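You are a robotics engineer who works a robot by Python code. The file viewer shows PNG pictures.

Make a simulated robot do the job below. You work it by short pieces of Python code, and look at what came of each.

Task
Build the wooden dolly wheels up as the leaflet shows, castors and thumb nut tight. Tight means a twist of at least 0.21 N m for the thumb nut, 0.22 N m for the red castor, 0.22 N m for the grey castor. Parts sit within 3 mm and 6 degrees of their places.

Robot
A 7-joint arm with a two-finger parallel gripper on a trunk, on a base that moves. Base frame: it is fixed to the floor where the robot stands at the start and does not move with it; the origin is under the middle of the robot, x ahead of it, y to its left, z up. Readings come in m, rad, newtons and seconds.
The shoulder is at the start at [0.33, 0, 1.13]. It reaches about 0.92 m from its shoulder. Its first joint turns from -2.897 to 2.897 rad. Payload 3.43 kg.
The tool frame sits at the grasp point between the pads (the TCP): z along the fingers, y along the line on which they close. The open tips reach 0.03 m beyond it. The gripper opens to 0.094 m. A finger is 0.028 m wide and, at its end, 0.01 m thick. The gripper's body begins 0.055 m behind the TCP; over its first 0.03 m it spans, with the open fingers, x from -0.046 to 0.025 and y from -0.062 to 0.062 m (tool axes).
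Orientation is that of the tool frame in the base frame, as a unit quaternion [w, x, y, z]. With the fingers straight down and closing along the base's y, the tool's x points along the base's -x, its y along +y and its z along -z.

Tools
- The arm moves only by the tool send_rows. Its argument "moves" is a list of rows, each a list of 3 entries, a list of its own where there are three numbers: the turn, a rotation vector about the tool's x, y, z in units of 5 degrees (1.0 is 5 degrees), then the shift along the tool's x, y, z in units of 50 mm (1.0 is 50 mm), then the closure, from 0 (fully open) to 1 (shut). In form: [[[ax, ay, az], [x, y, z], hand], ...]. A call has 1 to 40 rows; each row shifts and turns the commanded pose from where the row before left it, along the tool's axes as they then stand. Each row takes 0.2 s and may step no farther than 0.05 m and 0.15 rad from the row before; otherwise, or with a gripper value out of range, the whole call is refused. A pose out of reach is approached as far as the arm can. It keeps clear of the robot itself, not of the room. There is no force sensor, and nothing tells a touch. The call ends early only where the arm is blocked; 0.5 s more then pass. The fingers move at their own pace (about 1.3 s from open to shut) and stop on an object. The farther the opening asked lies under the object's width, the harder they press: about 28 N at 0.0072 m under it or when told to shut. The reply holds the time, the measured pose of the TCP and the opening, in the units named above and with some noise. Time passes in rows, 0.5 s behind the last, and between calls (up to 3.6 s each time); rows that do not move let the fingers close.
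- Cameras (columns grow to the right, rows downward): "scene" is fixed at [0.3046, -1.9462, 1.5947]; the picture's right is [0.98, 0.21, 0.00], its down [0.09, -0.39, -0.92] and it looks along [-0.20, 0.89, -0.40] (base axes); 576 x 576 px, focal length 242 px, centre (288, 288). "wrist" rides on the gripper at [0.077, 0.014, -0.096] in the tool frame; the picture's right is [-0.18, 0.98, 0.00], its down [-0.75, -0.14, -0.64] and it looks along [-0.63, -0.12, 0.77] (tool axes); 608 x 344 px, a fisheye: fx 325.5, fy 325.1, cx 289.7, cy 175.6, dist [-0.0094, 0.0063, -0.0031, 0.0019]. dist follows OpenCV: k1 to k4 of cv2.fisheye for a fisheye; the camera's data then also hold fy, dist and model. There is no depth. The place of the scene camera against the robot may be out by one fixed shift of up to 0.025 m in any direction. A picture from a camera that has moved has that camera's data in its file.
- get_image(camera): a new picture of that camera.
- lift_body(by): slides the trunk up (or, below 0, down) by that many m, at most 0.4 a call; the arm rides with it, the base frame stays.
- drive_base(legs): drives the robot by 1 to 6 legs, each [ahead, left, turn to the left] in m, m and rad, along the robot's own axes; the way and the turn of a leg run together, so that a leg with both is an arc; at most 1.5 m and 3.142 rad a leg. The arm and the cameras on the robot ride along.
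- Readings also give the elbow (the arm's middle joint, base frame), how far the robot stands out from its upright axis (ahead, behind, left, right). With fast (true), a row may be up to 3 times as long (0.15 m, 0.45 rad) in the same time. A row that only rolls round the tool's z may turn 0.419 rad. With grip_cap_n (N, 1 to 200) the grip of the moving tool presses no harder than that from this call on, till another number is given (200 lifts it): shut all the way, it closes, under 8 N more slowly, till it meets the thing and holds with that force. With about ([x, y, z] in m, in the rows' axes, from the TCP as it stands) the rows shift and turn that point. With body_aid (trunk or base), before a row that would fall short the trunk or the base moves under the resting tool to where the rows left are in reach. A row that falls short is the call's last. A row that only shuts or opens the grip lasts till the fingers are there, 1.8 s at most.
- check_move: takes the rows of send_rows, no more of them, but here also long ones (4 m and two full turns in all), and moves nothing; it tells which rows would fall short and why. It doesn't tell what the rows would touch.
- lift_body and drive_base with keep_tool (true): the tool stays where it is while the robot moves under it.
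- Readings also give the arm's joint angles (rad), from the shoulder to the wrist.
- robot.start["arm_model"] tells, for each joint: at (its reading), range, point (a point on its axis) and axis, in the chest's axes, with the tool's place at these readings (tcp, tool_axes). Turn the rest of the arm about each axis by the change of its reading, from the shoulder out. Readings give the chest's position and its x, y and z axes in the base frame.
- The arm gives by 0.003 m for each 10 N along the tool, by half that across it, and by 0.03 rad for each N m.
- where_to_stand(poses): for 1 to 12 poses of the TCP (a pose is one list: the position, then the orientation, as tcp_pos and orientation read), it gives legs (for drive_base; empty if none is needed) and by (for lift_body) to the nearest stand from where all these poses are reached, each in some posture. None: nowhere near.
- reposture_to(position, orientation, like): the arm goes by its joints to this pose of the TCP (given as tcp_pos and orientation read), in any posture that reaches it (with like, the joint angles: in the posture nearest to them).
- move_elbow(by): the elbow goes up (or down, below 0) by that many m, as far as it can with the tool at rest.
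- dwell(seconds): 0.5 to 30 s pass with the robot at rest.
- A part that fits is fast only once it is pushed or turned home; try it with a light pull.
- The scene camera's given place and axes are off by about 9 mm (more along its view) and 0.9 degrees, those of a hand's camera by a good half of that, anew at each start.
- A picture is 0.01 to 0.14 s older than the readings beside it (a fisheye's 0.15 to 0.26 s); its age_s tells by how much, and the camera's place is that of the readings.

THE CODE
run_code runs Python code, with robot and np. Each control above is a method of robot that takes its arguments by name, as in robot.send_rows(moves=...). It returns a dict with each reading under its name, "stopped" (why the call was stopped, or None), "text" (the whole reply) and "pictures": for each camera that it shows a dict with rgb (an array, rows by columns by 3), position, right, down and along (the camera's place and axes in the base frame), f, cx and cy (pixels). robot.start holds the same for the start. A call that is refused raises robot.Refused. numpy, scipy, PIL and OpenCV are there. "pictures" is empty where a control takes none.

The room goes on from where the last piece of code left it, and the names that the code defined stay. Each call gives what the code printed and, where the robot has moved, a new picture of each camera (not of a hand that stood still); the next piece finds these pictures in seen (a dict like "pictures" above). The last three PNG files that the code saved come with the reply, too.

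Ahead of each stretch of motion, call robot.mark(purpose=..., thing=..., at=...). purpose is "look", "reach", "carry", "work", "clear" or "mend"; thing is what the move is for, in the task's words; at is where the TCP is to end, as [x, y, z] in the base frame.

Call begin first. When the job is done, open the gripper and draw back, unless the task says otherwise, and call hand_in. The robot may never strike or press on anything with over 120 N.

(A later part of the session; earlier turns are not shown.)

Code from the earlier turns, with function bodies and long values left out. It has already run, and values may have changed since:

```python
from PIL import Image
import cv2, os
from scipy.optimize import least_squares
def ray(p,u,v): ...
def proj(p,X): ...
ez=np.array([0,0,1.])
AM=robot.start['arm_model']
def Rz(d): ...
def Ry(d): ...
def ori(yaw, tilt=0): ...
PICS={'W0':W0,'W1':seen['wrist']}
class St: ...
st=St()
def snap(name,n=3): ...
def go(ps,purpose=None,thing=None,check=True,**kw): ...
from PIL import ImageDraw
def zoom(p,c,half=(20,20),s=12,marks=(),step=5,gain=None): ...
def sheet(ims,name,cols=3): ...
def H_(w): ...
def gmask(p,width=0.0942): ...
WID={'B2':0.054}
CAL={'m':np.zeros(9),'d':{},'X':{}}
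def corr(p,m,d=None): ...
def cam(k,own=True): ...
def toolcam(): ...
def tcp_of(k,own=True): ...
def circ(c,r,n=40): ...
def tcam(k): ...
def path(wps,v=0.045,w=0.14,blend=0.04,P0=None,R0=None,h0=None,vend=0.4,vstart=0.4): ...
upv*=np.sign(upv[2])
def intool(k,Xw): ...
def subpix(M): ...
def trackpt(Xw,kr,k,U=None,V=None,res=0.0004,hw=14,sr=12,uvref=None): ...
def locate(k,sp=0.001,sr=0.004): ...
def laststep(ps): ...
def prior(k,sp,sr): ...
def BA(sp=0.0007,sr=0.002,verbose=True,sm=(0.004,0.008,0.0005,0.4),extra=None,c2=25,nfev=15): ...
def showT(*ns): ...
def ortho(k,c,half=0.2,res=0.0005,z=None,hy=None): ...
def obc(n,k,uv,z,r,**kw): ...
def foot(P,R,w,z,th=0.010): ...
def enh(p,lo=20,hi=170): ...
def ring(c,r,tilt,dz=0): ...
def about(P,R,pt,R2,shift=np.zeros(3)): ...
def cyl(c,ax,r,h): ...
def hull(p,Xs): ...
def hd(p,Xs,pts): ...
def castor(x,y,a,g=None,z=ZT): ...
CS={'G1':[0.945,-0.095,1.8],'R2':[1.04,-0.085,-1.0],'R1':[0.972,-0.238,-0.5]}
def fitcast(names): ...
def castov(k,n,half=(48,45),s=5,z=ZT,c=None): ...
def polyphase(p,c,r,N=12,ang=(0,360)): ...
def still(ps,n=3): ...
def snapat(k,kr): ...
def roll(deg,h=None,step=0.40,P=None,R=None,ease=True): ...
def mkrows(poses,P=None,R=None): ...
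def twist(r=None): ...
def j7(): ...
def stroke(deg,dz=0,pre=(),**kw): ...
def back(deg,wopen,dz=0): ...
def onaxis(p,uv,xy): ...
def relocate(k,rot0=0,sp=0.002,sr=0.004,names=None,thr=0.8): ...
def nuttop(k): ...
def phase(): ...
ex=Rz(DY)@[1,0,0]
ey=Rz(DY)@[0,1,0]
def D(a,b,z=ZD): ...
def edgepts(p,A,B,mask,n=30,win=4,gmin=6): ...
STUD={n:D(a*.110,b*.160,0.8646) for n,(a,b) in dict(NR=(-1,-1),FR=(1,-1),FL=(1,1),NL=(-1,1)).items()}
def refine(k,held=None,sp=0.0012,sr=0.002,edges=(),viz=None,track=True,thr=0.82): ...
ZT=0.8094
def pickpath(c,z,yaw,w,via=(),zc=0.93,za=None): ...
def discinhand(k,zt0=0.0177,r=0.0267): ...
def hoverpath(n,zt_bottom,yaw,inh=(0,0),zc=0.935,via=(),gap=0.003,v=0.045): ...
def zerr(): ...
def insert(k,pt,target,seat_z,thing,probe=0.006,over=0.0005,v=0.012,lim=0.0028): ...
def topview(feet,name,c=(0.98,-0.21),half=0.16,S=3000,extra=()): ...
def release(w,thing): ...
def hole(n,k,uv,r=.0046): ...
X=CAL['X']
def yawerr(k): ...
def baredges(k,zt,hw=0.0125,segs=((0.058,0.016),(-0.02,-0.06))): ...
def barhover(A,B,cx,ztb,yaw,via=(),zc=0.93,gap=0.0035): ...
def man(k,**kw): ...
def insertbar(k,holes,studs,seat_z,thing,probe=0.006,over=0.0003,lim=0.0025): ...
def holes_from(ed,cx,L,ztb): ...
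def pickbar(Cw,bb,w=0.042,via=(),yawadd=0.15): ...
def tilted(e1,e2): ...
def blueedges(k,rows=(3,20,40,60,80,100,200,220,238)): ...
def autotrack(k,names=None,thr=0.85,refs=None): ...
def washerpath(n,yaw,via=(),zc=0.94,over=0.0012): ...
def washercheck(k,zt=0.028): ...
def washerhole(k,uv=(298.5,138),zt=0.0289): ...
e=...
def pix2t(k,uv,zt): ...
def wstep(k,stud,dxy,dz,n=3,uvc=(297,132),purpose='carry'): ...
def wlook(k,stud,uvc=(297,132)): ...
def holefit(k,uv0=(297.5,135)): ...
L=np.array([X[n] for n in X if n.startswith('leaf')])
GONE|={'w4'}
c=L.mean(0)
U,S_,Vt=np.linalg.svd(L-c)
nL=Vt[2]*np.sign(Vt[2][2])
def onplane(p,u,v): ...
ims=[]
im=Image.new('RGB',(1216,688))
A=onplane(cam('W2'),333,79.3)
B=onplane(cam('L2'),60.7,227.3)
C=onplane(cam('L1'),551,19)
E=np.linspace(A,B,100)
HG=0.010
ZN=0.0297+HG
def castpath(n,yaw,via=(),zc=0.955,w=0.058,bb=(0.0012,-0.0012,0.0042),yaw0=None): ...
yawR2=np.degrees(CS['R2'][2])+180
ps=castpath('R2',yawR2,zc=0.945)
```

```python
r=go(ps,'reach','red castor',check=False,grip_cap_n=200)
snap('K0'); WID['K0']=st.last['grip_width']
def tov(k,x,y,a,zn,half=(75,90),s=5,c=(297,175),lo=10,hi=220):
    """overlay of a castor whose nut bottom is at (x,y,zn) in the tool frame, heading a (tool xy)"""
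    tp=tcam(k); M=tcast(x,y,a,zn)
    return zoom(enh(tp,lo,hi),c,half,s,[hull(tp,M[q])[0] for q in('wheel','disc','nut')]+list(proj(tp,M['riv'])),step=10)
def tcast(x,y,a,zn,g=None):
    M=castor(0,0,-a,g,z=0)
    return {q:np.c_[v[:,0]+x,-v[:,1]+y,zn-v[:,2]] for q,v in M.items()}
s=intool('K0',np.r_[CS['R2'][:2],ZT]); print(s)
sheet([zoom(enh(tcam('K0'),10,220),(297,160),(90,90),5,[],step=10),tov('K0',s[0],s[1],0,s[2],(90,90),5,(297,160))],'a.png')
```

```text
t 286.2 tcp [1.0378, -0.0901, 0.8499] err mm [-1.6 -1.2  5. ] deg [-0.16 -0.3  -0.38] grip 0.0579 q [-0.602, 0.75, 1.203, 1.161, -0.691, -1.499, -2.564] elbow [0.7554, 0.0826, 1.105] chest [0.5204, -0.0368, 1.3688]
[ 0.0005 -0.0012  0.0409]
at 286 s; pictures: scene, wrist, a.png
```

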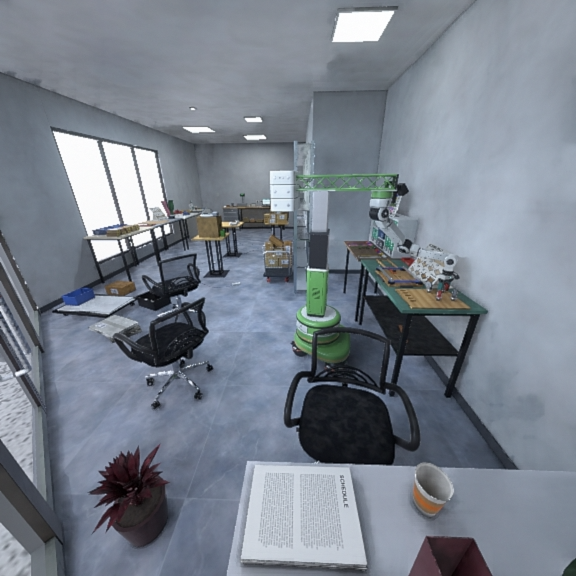

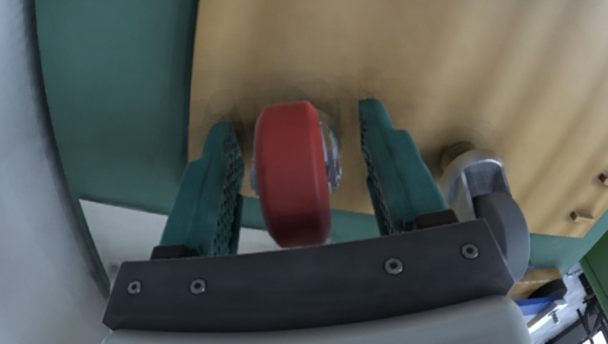

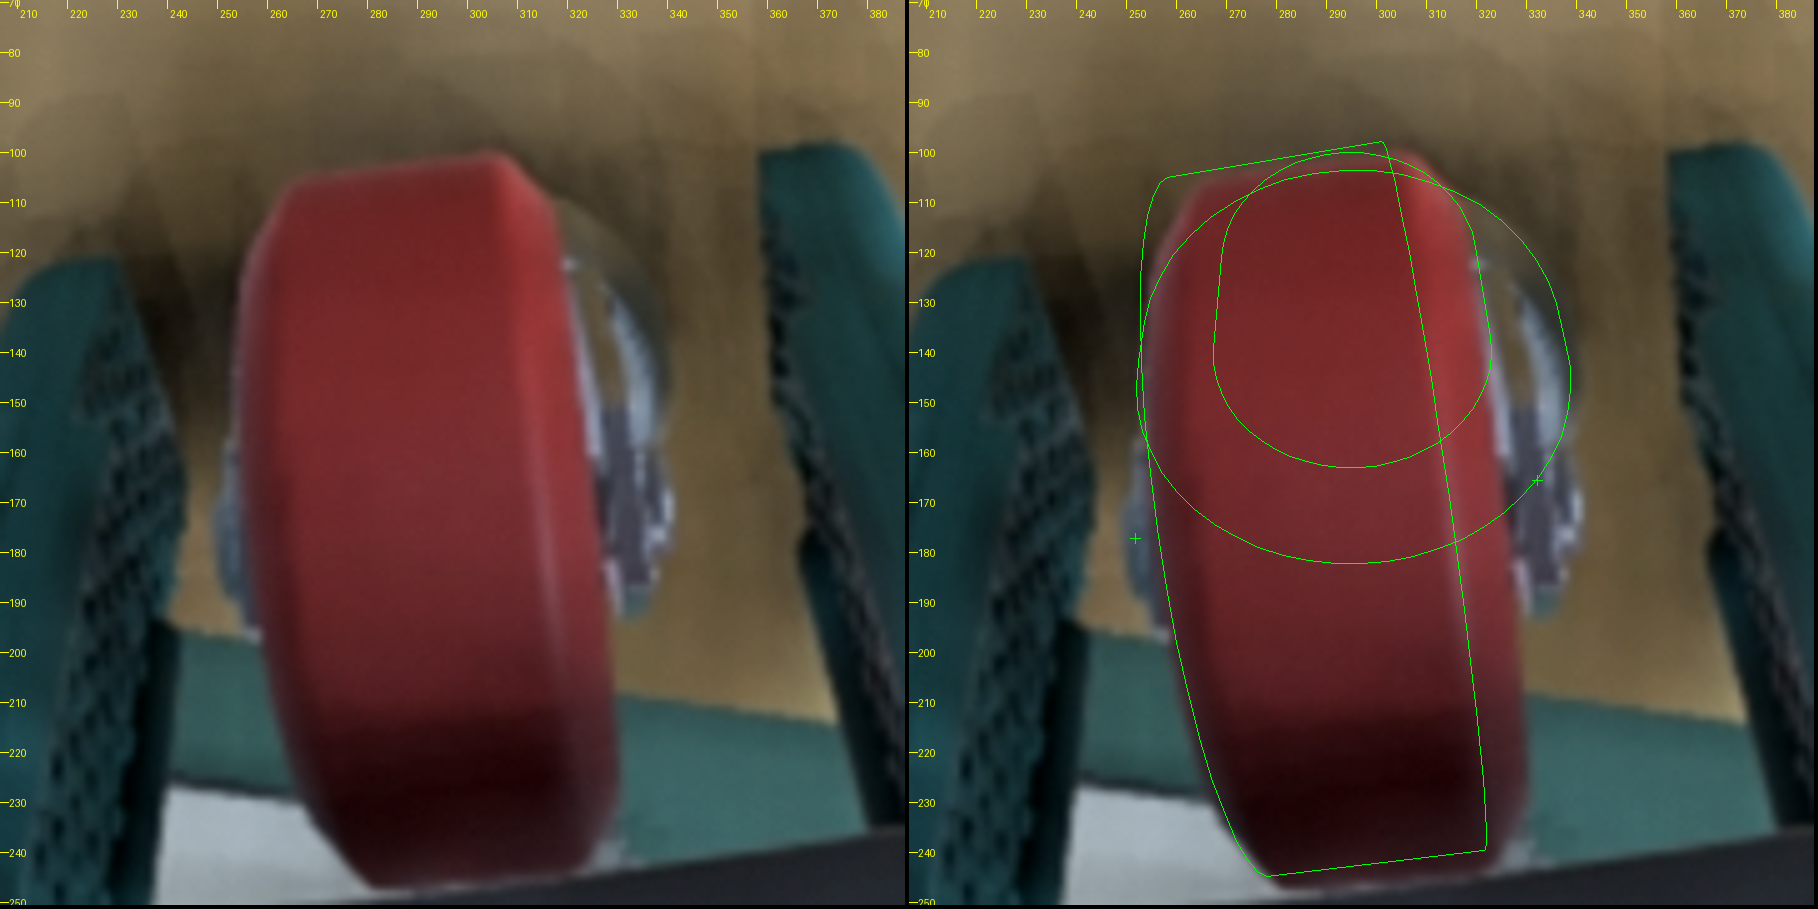

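```python
from scipy.ndimage import map_coordinates
TT=np.linspace(0,2*np.pi,72,endpoint=False)
G2_=dict(wr=0.025,tw=0.007,fw=0.010,ch=0.003,wh=0.0543,tr=0.0122,dr=0.0195,d0=0.0168,d1=0.0235,dc=0.001,nr=0.0129)
def ringp(c,u,v,r): return c+r*(np.outer(np.cos(TT),u)+np.outer(np.sin(TT),v))
def cmodel(g):
    """castor frame: origin nut bottom, x to the wheel, z up"""
    ex_,ey_,ez_=np.eye(3); W=np.array([g['tr'],0,g['wh']])
    wheel=np.vstack([ringp(W+ey_*s*g['tw'],ex_,ez_,g['wr']) for s in(1,-1)]+[ringp(W+ey_*s*g['fw'],ex_,ez_,g['wr']-g['ch']) for s in(1,-1)])
    disc=np.vstack([ringp(ez_*g['d0'],ex_,ey_,g['dr']),ringp(ez_*(g['d1']-g['dc']),ex_,ey_,g['dr']),ringp(ez_*g['d1'],ex_,ey_,g['dr']-g['dc'])])
    nut=np.vstack([ringp(ez_*0,ex_,ey_,g['nr']),ringp(ez_*g['d0'],ex_,ey_,g['nr'])])
    fork=np.array([[x,s*y,z] for s in(1,-1) for y in(0.0105,0.0135) for x,z in[(-0.014,0.023),(0.014,0.023),(0.0225,0.053),(0.016,0.064),(0.003,0.06)]]+[[0.0122+dx,s*0.0155,0.0543+dz] for s in(1,-1) for dx,dz in[(-.004,0),(.004,0),(0,.004),(0,-.004)]])
    return dict(wheel=wheel,disc=disc,nut=nut,fork=fork)
def cworld(M,x,y,a,z=ZT): 
    R=Rz(np.degrees(a)); return {q:v@R.T+[x,y,z] for q,v in M.items()}
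def silpts(p,Ms,n,mask,win=3.0,parts=('wheel','disc','nut'),step=2.5,thr=4):
    img=cv2.GaussianBlur(p['rgb'].astype(np.float32),(0,0),0.6); out={}
    H={(m,q):hull(p,v) for m,M in Ms.items() for q,v in M.items() if ((v-p['position'])@p['along']).min()>0.01}
    for q in parts:
        if (n,q) not in H: continue
        P=H[(n,q)][0]; d=np.r_[0,np.cumsum(np.linalg.norm(np.diff(P,axis=0),axis=1))]; pts=[]
        for s in np.arange(0,d[-1],step):
            f=lambda s:np.array([np.interp(s%d[-1],d,P[:,0]),np.interp(s%d[-1],d,P[:,1])]); u=f(s); t=f(s+1.5)-f(s-1.5); t/=np.linalg.norm(t); nn=np.array([t[1],-t[0]])
            if not(5<u[0]<602 and 5<u[1]<338) or not mask[int(u[1]),int(u[0])]: continue
            if any((eq[:,:2]@u+eq[:,2]).max()<2 for kk,(_,eq) in H.items() if kk!=(n,q) and not(q=='wheel' and kk[0]==n and kk[1] in('disc','nut')) and not(q=='disc' and kk==(n,'nut'))): continue
            ss=np.arange(-win-0.5,win+0.51,0.25); Q=u+np.outer(ss,nn); V=np.stack([map_coordinates(img[...,c],[Q[:,1],Q[:,0]],order=1) for c in range(3)],1)
            gr=np.linalg.norm(V[4:]-V[:-4],axis=1); i=gr.argmax()
            if gr[i]<thr or i in(0,len(gr)-1): continue
            j=slice(max(0,i-3),i+4); w=np.maximum(gr[j]-gr[i]*0.6,0); pts.append(u+nn*(ss[2:-2][j]@w)/w.sum())
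        if pts: out[q]=np.array(pts)
    return out
CP=['W2','L1','K0','J0','I0','H0','J2','D1','N2']
for k in CP: WID.setdefault(k,0.0942)
CS2={n:v.copy() for n,v in CS.items()}; DD={k:(CAL['d'].get(k,np.zeros(6))).copy() for k in CP}; D0={k:v.copy() for k,v in DD.items()}
names=list(CS2); gk=list(G2_); g0=np.array([G2_[k] for k in gk])
def masks(k):
    m=gmask(PICS[k],WID[k])
    if k=='K0': m[90:243,246:345]=1
    if k=='J0': m[0:170,100:290]=1
    return m
for it,win in enumerate((6,4,2.5,2)):
    M=cmodel(G2_); Ms={n:cworld(M,*CS2[n]) for n in names}; OB=[]
    for k in CP:
        p=corr(PICS[k],CAL['m'],DD[k])
        for n in names:
            dist=np.linalg.norm(np.r_[CS2[n][:2],0.85]-p['position'])
            for q,pts in silpts(p,Ms,n,masks(k),win=min(win,max(2,win*0.12/dist))).items(): OB.append((k,n,q,pts))
    def f(x):
        g=dict(zip(gk,x[:len(gk)])); M=cmodel(g); o=len(gk); Ms={n:cworld(M,*x[o+3*i:o+3*i+3]) for i,n in enumerate(names)}; o+=12
        cs={k:corr(PICS[k],CAL['m'],x[o+6*i:o+6*i+6]) for i,k in enumerate(CP)}
        res=[hd(cs[k],Ms[n][q],pts)/0.7 for k,n,q,pts in OB]
        res+= [(x[o+6*i:o+6*i+6]-D0[k])/(np.r_[[0.0003]*3,[0.0007]*3] if k in CAL['d'] else np.r_[[0.001]*3,[0.002]*3])*3 for i,k in enumerate(CP)]
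        res.append((x[:len(gk)]-g0)/0.001); return np.concatenate(res)
    x0=np.r_[[G2_[k] for k in gk],np.concatenate([CS2[n] for n in names]),np.concatenate([DD[k] for k in CP])]
    s=least_squares(f,x0,loss='soft_l1',x_scale=np.r_[[.001]*len(gk),[.001,.001,.05]*4,[.001]*6*len(CP)],max_nfev=12)
    G2_.update(zip(gk,s.x[:len(gk)])); o=len(gk)
    for i,n in enumerate(names): CS2[n]=s.x[o+3*i:o+3*i+3]
    for i,k in enumerate(CP): DD[k]=s.x[o+12+6*i:o+18+6*i]
    print(it,len(s.fun),np.median(np.abs(s.fun)).round(2),{k:round(float(v)*1e3,2) for k,v in G2_.items()})
print({n:(v[:2].round(4),np.degrees(v[2]).round(1)) for n,v in CS2.items()}); print({k:((DD[k]-D0[k])[:3]*1e3).round(1) for k in CP})
def cov(k,n,half,s,p=None,M=None):
    p=p or corr(PICS[k],CAL['m'],DD[k]); M=M or cworld(cmodel(G2_),*CS2[n]); return zoom(enh(p,10,220),proj(p,(M['wheel'].mean(0)*2+M['nut'].mean(0))/3)[0],half,s,[hull(p,M[q])[0] for q in('wheel','disc','nut')],step=10)
sheet([cov('K0','R2',(60,90),5),cov('K0','G1',(60,90),5),cov('J0','R2',(60,90),5)],'a.png')
```

```text
0 1638 0.44 {'wr': 24.85, 'tw': 6.89, 'fw': 9.78, 'ch': 3.63, 'wh': 55.04, 'tr': 11.78, 'dr': 19.28, 'd0': 17.4, 'd1': 24.04, 'dc': 0.53, 'nr': 12.47}
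1 1693 0.36 {'wr': 24.86, 'tw': 6.86, 'fw': 9.84, 'ch': 3.73, 'wh': 55.26, 'tr': 11.99, 'dr': 19.62, 'd0': 17.76, 'd1': 24.16, 'dc': 0.65, 'nr': 12.4}
2 1708 0.33 {'wr': 24.84, 'tw': 6.87, 'fw': 9.84, 'ch': 3.74, 'wh': 55.33, 'tr': 12.06, 'dr': 19.73, 'd0': 17.9, 'd1': 24.44, 'dc': 0.83, 'nr': 12.38}
3 1705 0.33 {'wr': 24.85, 'tw': 6.86, 'fw': 9.83, 'ch': 3.74, 'wh': 55.3, 'tr': 12.07, 'dr': 19.76, 'd0': 17.91, 'd1': 24.26, 'dc': 0.84, 'nr': 12.4}
{'G1': (array([ 0.9415, -0.1083]), np.float64(120.2)), 'R2': (array([ 1.0398, -0.0903]), np.float64(-59.7)), 'R1': (array([ 0.9658, -0.241 ]), np.float64(-114.1)), 'G2': (array([ 1.0642, -0.2231]), np.float64(71.2))}
{'W2': array([ 0.6,  0.1, -0. ]), 'L1': array([0.1, 0. , 0. ]), 'K0': array([-0. ,  0.3, -0.7]), 'J0': array([-0.4, -1.4,  0.3]), 'I0': array([ 0.5, -0.9,  1.1]), 'H0': array([-0.2,  0.4,  0.8]), 'J2': array([-0.2, -0.1, -0.1]), 'D1': array([-0.7, -0.9,  0.3]), 'N2': array([-0.2, -1.8,  0.1])}
at 286 s; pictures: a.png
```

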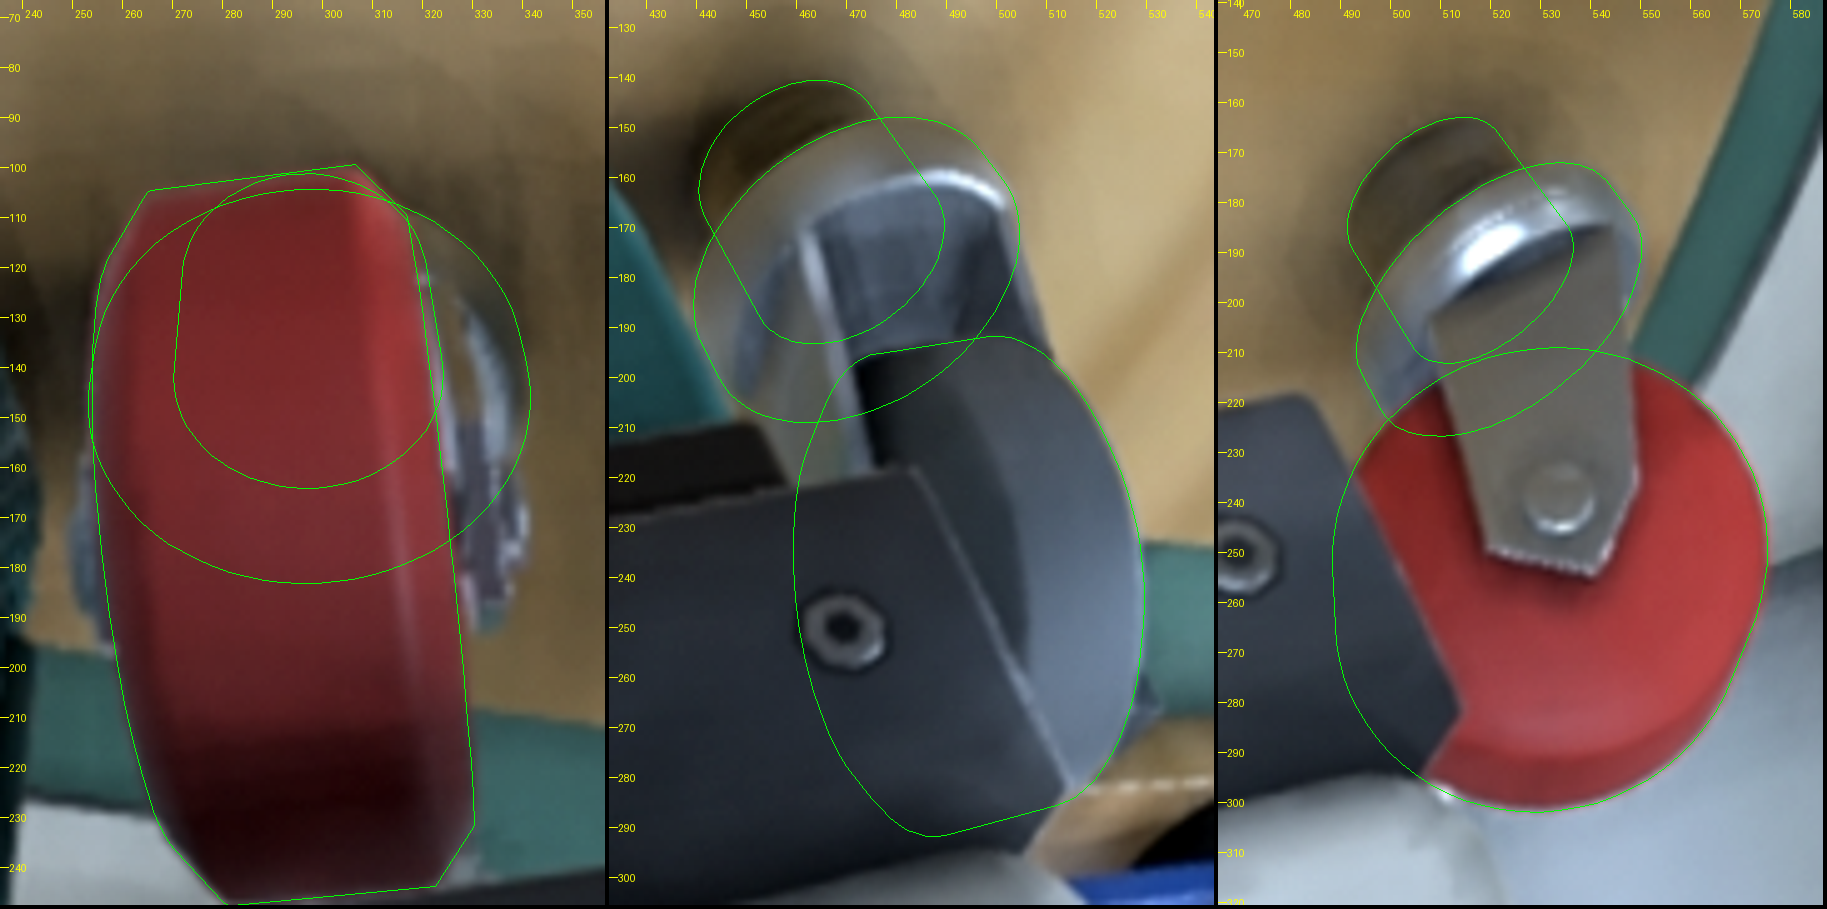

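```python
CS.update({n:v.copy() for n,v in CS2.items()})
CM=cmodel(G2_)
def ctool(v,M=None):
    """v: x,y,zn (nut bottom in tool), heading deg about tool z, tilt deg about tool y (about the disc)"""
    M=M or CM; F=np.diag([1,-1,-1.]); R=Ry(v[4])@Rz(v[3])@F; c_=np.array([0,0,0.021])
    return {q:(X_-c_)@R.T+[v[0],v[1],v[2]-0.021] for q,X_ in M.items()}
def hmask(k):
    m=np.ones((344,608),np.uint8); cv2.fillPoly(m,[np.array([(95,344),(95,262),(200,253),(280,247),(330,241),(400,231),(490,215),(545,344)])],0)
    w=WID[k]; f=(0.0579-w)/0.0317*40
    cv2.fillPoly(m,[(np.array([(150,260),(205,120),(232,118),(247,165),(243,255)])+[f*1.02,0]).astype(np.int32),(np.array([(356,96),(385,96),(460,215),(378,236),(364,180)])+[-f*0.9,0]).astype(np.int32)],0)
    return m
def cfit(k,v0,sz=0.002,st_=0.3,parts=('wheel','disc','nut'),wins=(5,3,2),quiet=False):
    tp=tcam(k); v=np.array(v0,float); sc=np.array([0.003,0.003,sz,15,st_])
    for win in wins:
        ob=silpts(tp,{'c':ctool(v)},'c',hmask(k),win=win,step=2,parts=parts)
        f=lambda x:np.concatenate([hd(tp,ctool(x)[q],pts)/0.7 for q,pts in ob.items()]+[(x-v0)/sc*2])
        s=least_squares(f,v,loss='soft_l1',x_scale=sc); v=s.x
    sd=np.sqrt(np.diag(np.linalg.inv(s.jac.T@s.jac)))
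    if not quiet: print(k,'castor mm',(v[:3]*1e3).round(2),'head/tilt',v[3:].round(2),'sd',(sd[:3]*1e3).round(2),sd[3:].round(2),'n',{q:len(p) for q,p in ob.items()},'med',np.median(np.abs(s.fun[:-5])*0.7).round(2))
    cfit.ob=ob; return v
def cview(k,v,c=(297,170),half=(62,85),s=5,pts=True):
    tp=tcam(k); M=ctool(v); im=zoom(enh(tp,10,200),c,half,s,[hull(tp,M[q])[0] for q in('wheel','disc','nut')],step=10)
    if pts:
        d=ImageDraw.Draw(im)
        for P in cfit.ob.values():
            for u in P: x,y=(u-np.array(c)+half+0.5)*s; d.ellipse([x-1.5,y-1.5,x+1.5,y+1.5],fill='yellow')
    return im
p=corr(PICS['K0'],CAL['m'],DD['K0']); CAL['d']['K0']=DD['K0']; s0=intool('K0',np.r_[CS['R2'][:2],ZT]); print(s0)
v=cfit('K0',np.r_[s0,2.8,0]); v2=cfit('K0',np.r_[s0,2.8,0],sz=1e-5)
sheet([zoom(enh(tcam('K0'),10,200),(297,170),(62,85),6,[],step=10),cview('K0',v,s=6)],'a.png')
```

```text
[ 0.0005 -0.0002  0.0402]
K0 castor mm [ 0.68 -0.37 40.28] head/tilt [ 2.31 -0.03] sd [0.12 0.06 0.16] [0.17 0.14] n {'wheel': 91, 'disc': 20} med 0.24
K0 castor mm [ 0.73 -0.36 40.18] head/tilt [ 2.35 -0.05] sd [0.11 0.05 0.  ] [0.17 0.14] n {'wheel': 91, 'disc': 20} med 0.24
at 286 s; pictures: a.png
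```

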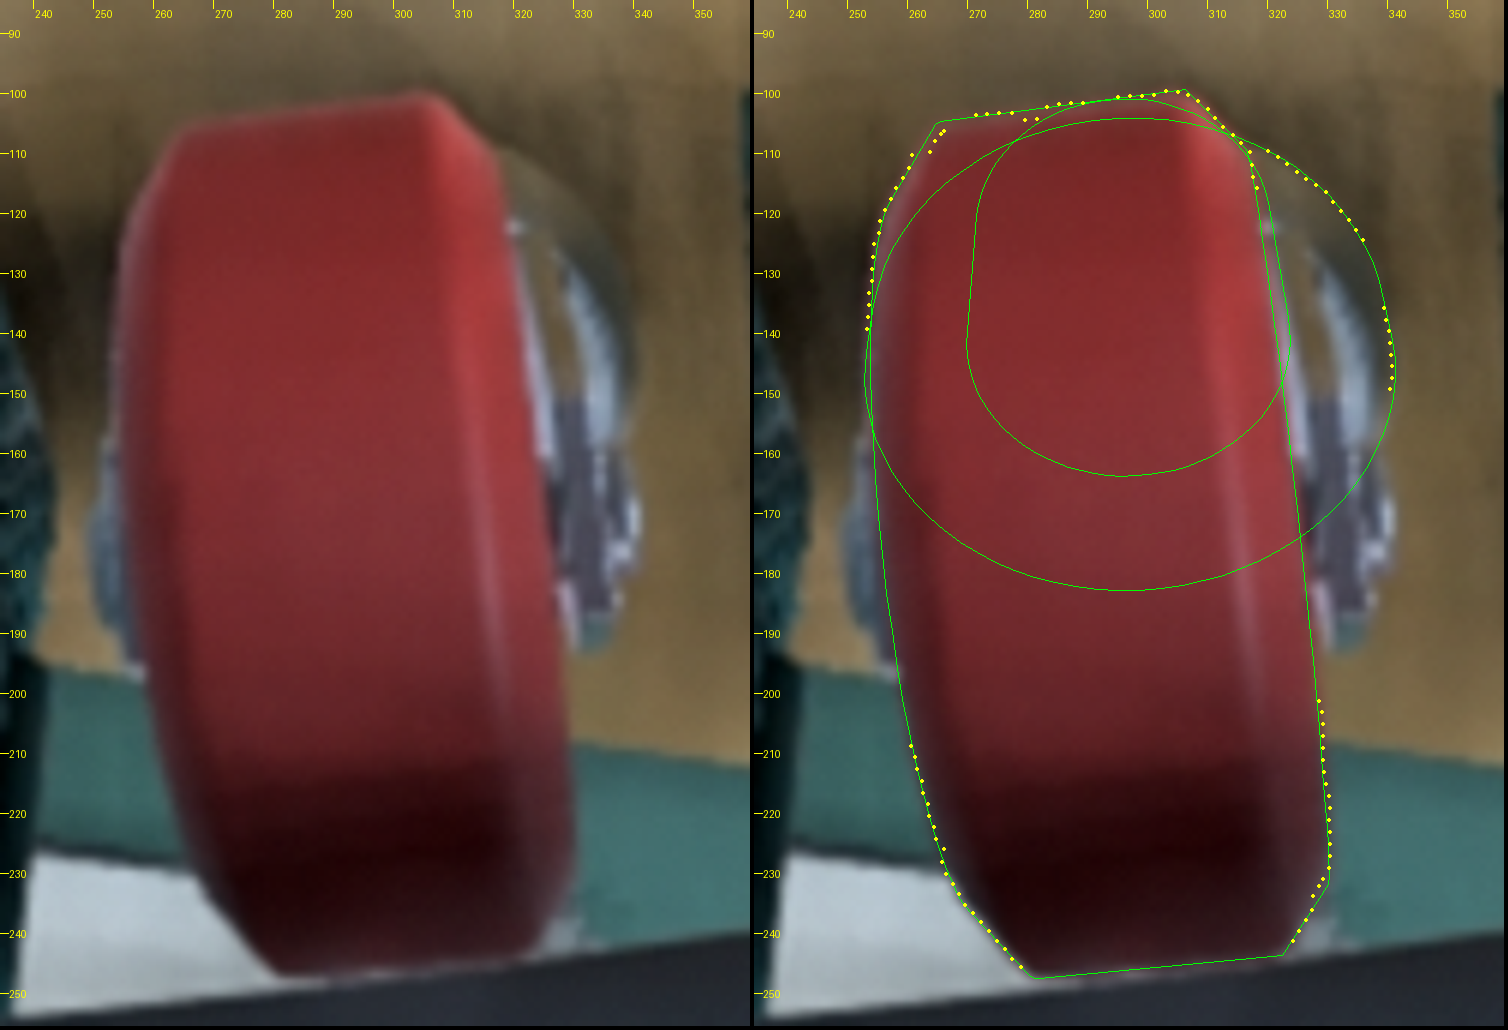

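```python
P=st.P+st.R@np.array([0.0007,-0.0005,0]); R=st.R@Rz(2.3)
r=go([(P,R,H_(0.05))]+[(P,R,1.0)]*3,'reach','red castor',check=False)
snap('K1'); WID['K1']=st.last['grip_width']
v=cfit('K1',[0,0,0.0402,0,0])
sheet([zoom(enh(tcam('K1'),10,200),(297,170),(62,85),6,[],step=10),cview('K1',v,s=6)],'a.png')
```

```text
t 287.7 tcp [1.0398, -0.0909, 0.8491] err mm [-0.4 -1.7  4.2] deg [-0.21 -0.14 -0.34] grip 0.0389 q [-0.597, 0.754, 1.204, 1.154, -0.696, -1.496, -2.527] elbow [0.758, 0.0827, 1.1059] chest [0.5204, -0.0368, 1.3688]
K1 castor mm [-0.2   0.4  39.65] head/tilt [-0.29 -0.22] sd [0.17 0.05 0.21] [0.18 0.23] n {'wheel': 66, 'disc': 10} med 0.24
at 288 s; pictures: scene, wrist, a.png
```

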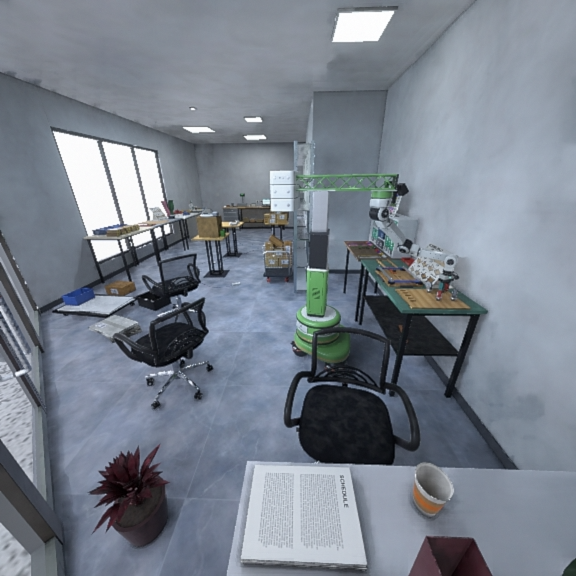

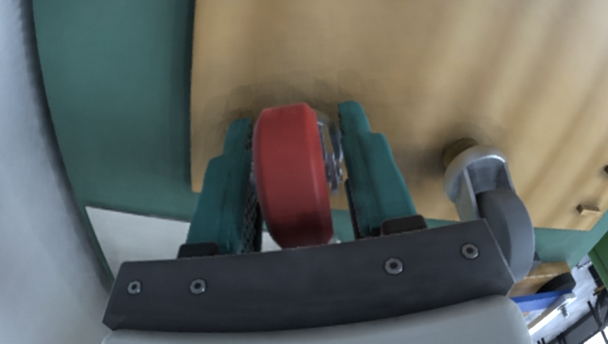

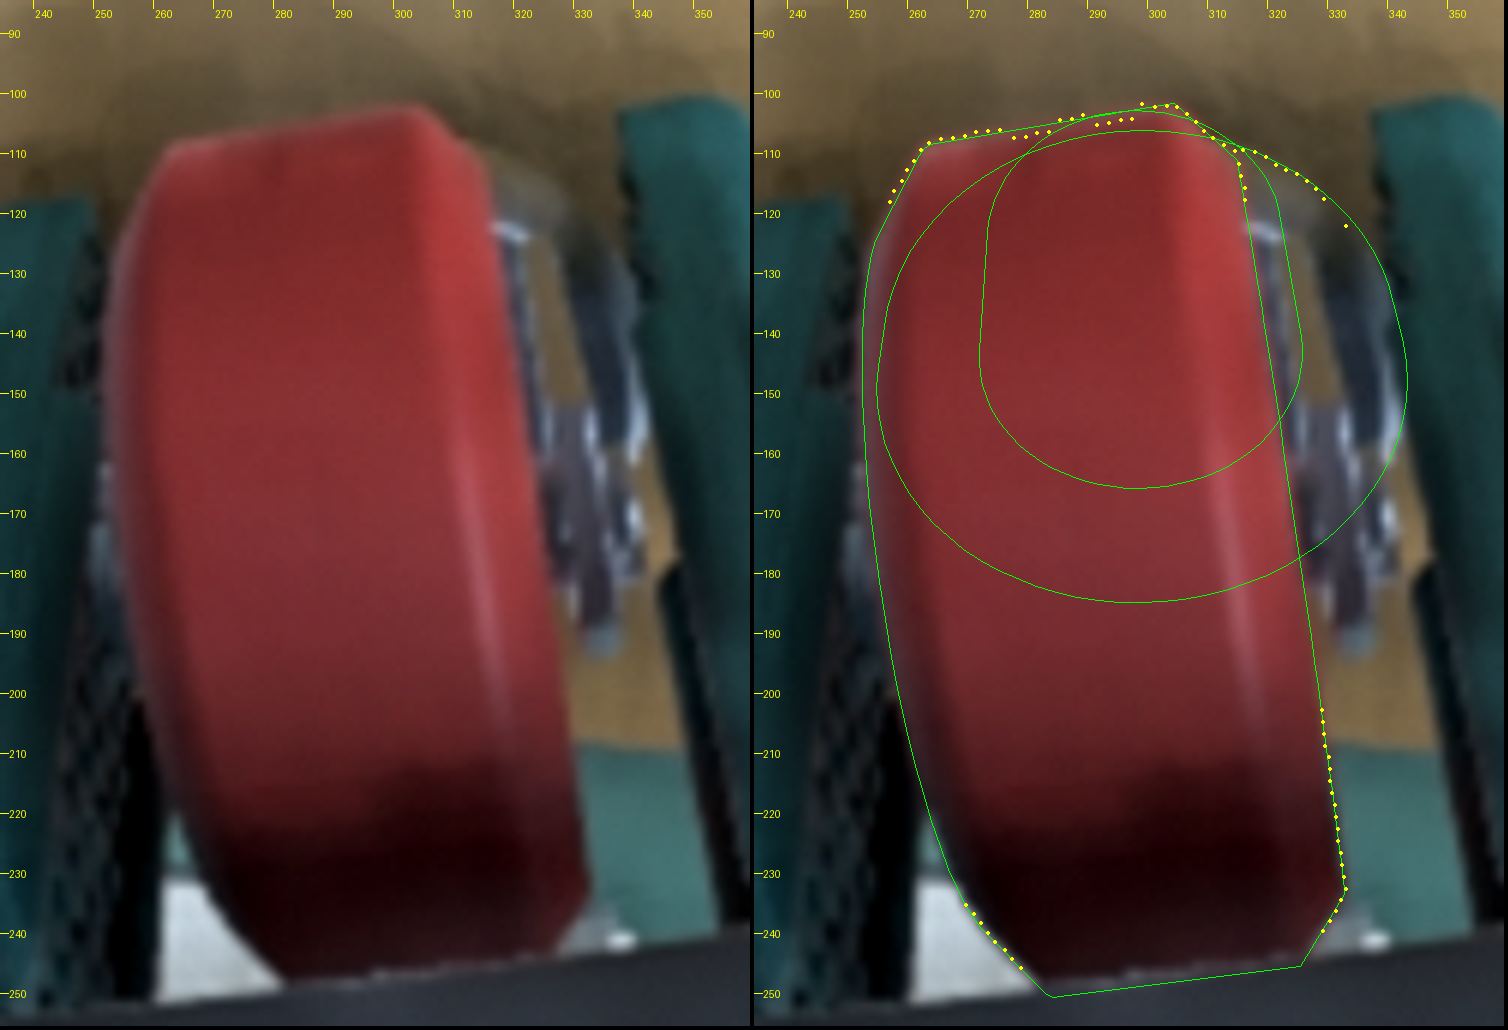

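```python
vc=v.copy()
def fakecam(P,R):
    tc=toolcam(); return dict(tc,position=P+R@tc['position'],right=R@tc['right'],down=R@tc['down'],along=R@tc['along'])
LM=[n for n in CAL['X'] if n not in GONE and n[:4] in('leaf','deck')]
m=gmask(None,0.039); m[95:250,245:345]=0
for sname in STUD:
    out=[]
    for yaw in (11,60,90,120,150,170,190):
        p=fakecam(STUD[sname]+[0,0,0.045],ori(yaw)); cnt={'leaf':0,'deck':0}
        for n in LM:
            if (X[n]-p['position'])@p['along']>0.02:
                u=proj(p,X[n])[0]
                if 10<u[0]<598 and 10<u[1]<334 and m[int(u[1]),int(u[0])]: cnt[n[:4]]+=1
        out.append((yaw,cnt['deck'],cnt['leaf']))
    print(sname,out)
def yawof(R): return np.degrees(np.arctan2(-R[1,0],-R[0,0]))
print(yawof(st.R))
def chk(ps): 
    t=robot.check_move(moves=mkrows(ps))['text']; return t[:330]
for y0 in (150,170,185):
    T=STUD['FL']+[0,0,0.033]
    ps=[(st.P+[0,0,0.11],st.R,1),(np.array([0.9,0.03,0.96]),ori((y0+120)/2),1),(T+[0,0,0.05],ori(y0),1),(T,ori(y0),1)]+[(T,ori(y0-30*i),1) for i in range(1,13)]
    print(y0,chk(ps))
```

```text
NR [(11, 13, 10), (60, 0, 1), (90, 0, 16), (120, 9, 14), (150, 14, 0), (170, 14, 0), (190, 6, 0)]
FR [(11, 0, 19), (60, 14, 4), (90, 8, 11), (120, 0, 22), (150, 0, 40), (170, 0, 18), (190, 8, 8)]
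FL [(11, 3, 26), (60, 0, 17), (90, 0, 18), (120, 0, 11), (150, 10, 7), (170, 14, 1), (190, 14, 0)]
NL [(11, 14, 0), (60, 10, 14), (90, 0, 4), (120, 0, 0), (150, 0, 0), (170, 0, 0), (190, 0, 0)]
120.59542235038626
150 would fall short: row 15, 16 (row 15: joint 7 at its end (1 is at the shoulder); short by 0.0 m and 0.297 rad; another posture of the arm reaches the last pose; with body_aid the robot looks for a place from which the rows are in reach)
170 would fall short: row 16 (row 16: joint 7 at its end (1 is at the shoulder); short by 0.0 m and 0.454 rad; another posture of the arm reaches the last pose; with body_aid the robot looks for a place from which the rows are in reach)
185 would fall short: row 16 (row 16: joint 7 at its end (1 is at the shoulder); short by 0.0 m and 0.209 rad; another posture of the arm reaches the last pose; with body_aid the robot looks for a place from which the rows are in reach)
at 288 s; pictures: scene, wrist
```

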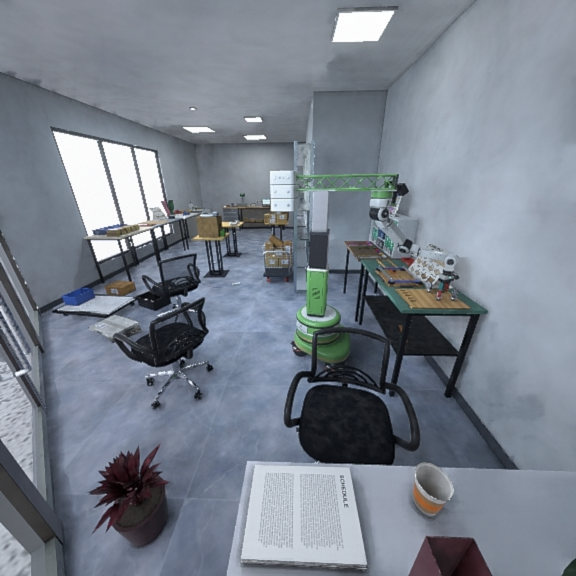

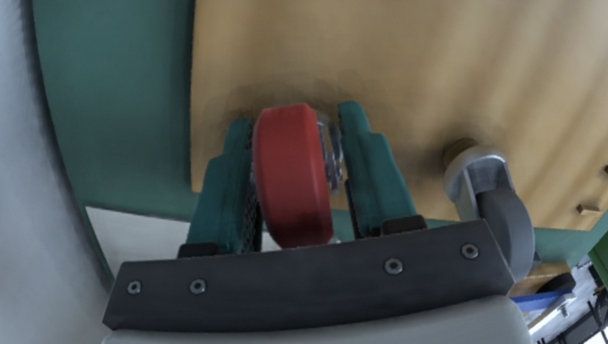

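```python
for y0 in (200,210,225,240):
    T=STUD['FL']+[0,0,0.033]
    ps=[(st.P+[0,0,0.11],st.R,1),(np.array([0.9,0.03,0.96]),ori(140),1),(T+[0,0,0.05],ori(y0-20),1),(T,ori(y0),1)]+[(T,ori(y0-30*i),1) for i in range(1,13)]
    print(y0,chk(ps))
```

```text
200 every row is in reach
210 every row is in reach
225 every row is in reach
240 every row is in reach
at 288 s; pictures: scene, wrist
```

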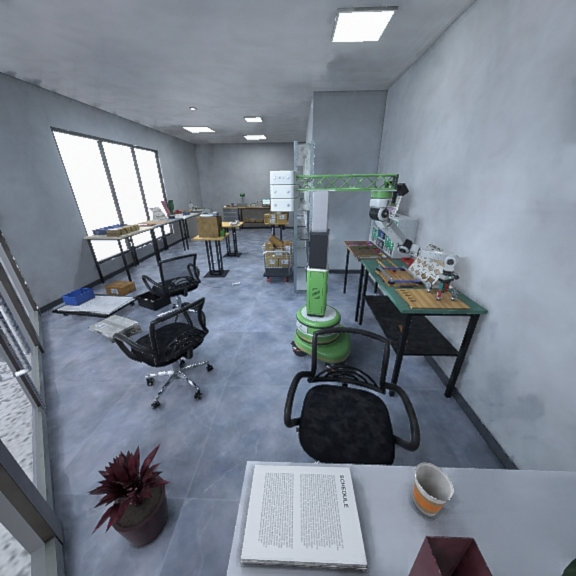

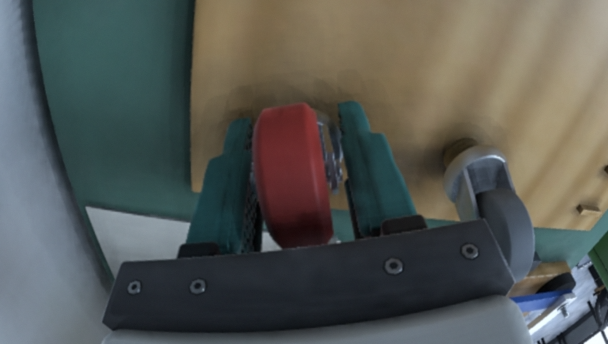

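```python
THING='red castor'
def carrypath(n,yaw,vc,via,zc=0.955,gap=0.003,bb=(0.0015,-0.0009,0.0042)):
    R=ori(yaw); T=STUD[n]-R@vc[:3]+[0,0,gap]-bb
    return still(path([(np.r_[st.P[:2],zc],None,None)]+[(np.r_[P,zc],None if y is None else ori(y),None) for P,y in via]+[(np.r_[T[:2],zc],R,None),(T+[0,0,0.008],R,None)],blend=0.03)+[(T+[0,0,.002],R,st.h),(T,R,st.h)])
ps=carrypath('FL',190,vc,[((0.915,-0.045),135)])
print(len(ps))
r=go(ps,'carry',THING)
def clook(k,stud,v0,viz=None,**kw):
    snap(k); WID[k]=st.last['grip_width']; v=cfit(k,v0,**kw); M=ctool(v)
    refine(k,sp=0.002,held=[M['wheel'],M['disc'],M['fork']],viz=viz)
    s=intool(k,STUD[stud]); nb=M['nut'][:72].mean(0)
    print('stud in tool',(s*1e3).round(2),'stud - socket mouth',((s-nb)*1e3).round(2),'socket z',(tcp_of(k)[0]+tcp_of(k)[1]@nb)[2].round(4))
    return v,s,nb
v,s,nb=clook('K2','FL',vc,viz='b.png')
sheet([cview('K2',v,s=5)],'a.png')
```

```text
22
t 292.2 tcp [0.8421, 0.3422, 0.9062] err mm [ 0.5 -0.2  3.2] deg [ 0.11  0.01 -0.36] grip 0.0389 q [-1.656, 0.714, 1.161, 1.407, -0.651, -1.705, -2.801] elbow [0.5333, 0.219, 1.098] chest [0.5207, -0.0378, 1.3686]
K2 castor mm [-0.34  0.38 39.67] head/tilt [-0.37 -0.32] sd [0.14 0.05 0.21] [0.21 0.15] n {'wheel': 65, 'disc': 14} med 0.22
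Traceback (most recent call last):
  File "code156", line 10, in clook
    refine(k,sp=0.002,held=[M['wheel'],M['disc'],M['fork']],viz=viz)
    ~~~~~~^^^^^^^^^^^^^^^^^^^^^^^^^^^^^^^^^^^^^^^^^^^^^^^^^^^^^^^^^^
  File "code82", line 17, in refine
    if track and it==0: autotrack(k,[n for n in CAL['X'] if n not in GONE and (n[:4] in('leaf','deck') or n[-3:]=='top' or n[-4:]=='base')],thr=thr)
                        ~~~~~~~~~^^^^^^^^^^^^^^^^^^^^^^^^^^^^^^^^^^^^^^^^^^^^^^^^^^^^^^^^^^^^^^^^^^^^^^^^^^^^^^^^^^^^^^^^^^^^^^^^^^^^^^^^^^^^^^^^^^^
  File "code114", line 13, in autotrack
    elif n.startswith('deck'): kr='C4' if 'C4' in cand else kr; o=trackpt(Xw,kr,k,res=0.0005,hw=12,sr=10,uvref=OBS[n][kr])
                                                                  ~~~~~~~^^^^^^^^^^^^^^^^^^^^^^^^^^^^^^^^^^^^^^^^^^^^^^^^^
  File "code33", line 11, in trackpt
    Xr=Xw if uvref is None else onplane(pr,*uvref,Xw,np.cross(U,V))
                                ~~~~~~~^^^^^^^^^^^^^^^^^^^^^^^^^^^^
TypeError: onplane() takes 3 positional arguments but 5 were given
at 292 s; pictures: scene, wrist
```

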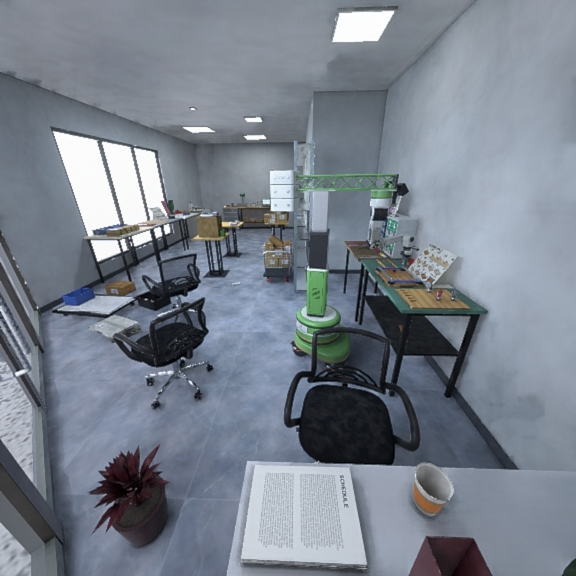

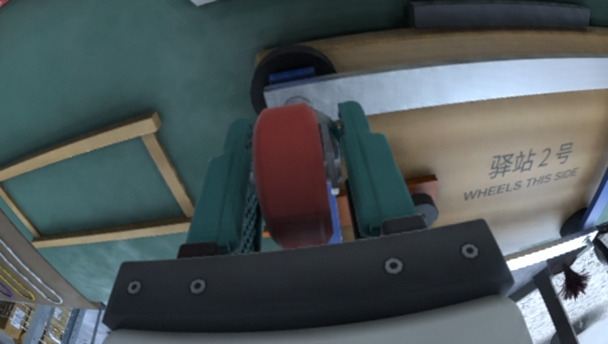

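```python
def onplane(p,u,v,X0,n):
    o,d=ray(p,u,v); return o+d*((X0-o)@n)/(d@n)
print(e,upv,ex,ey,ez)
def cmeas(k,stud,v,viz=None):
    M=ctool(v)
    refine(k,sp=0.002,held=[M['wheel'],M['disc'],M['fork']],viz=viz)
    s=intool(k,STUD[stud]); nb=M['nut'][:72].mean(0)
    print('stud in tool',(s*1e3).round(2),'stud - socket mouth',((s-nb)*1e3).round(2),'socket z',(tcp_of(k)[0]+tcp_of(k)[1]@nb)[2].round(4))
    return s,nb
def clook(k,stud,v0,viz=None,**kw):
    snap(k); WID[k]=st.last['grip_width']; v=cfit(k,v0,**kw); return (v,)+cmeas(k,stud,v,viz)
v=cfit('K2',vc); s,nb=cmeas('K2','FL',v,viz='b.png')
tp=tcam('K2'); 
def rings(k,stud):
    p=cam(k); S0=STUD[stud]; return [proj(p,circ(np.r_[S0[:2],0.8538],0.008)),proj(p,circ(np.r_[S0[:2],0.8422],0.0267))]
sheet([zoom(enh(tp,10,200),(297,90),(60,50),7,[]),zoom(enh(tp,10,200),(297,90),(60,50),7,rings('K2','FL'))],'a.png')
```

```text
[-0.1929  0.9812  0.    ] [0.4876 0.0959 0.8678] [0.9815 0.1917 0.    ] [-0.1917  0.9815  0.    ] [0. 0. 1.]
K2 castor mm [-0.34  0.38 39.67] head/tilt [-0.37 -0.32] sd [0.14 0.05 0.21] [0.21 0.15] n {'wheel': 65, 'disc': 14} med 0.22
K2 pts 11 med 0.04 edge pts 0 med - d [-0.51 -0.38 -0.03] [-0.02  0.   -0.03] sd [0.72 0.69 0.79] bias [ 0.4  -0.91  4.95]
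stud in tool [ 0.91  0.6  43.4 ] stud - socket mouth [1.37 0.23 3.72] socket z 0.8683
at 292 s; pictures: b.png, a.png
```

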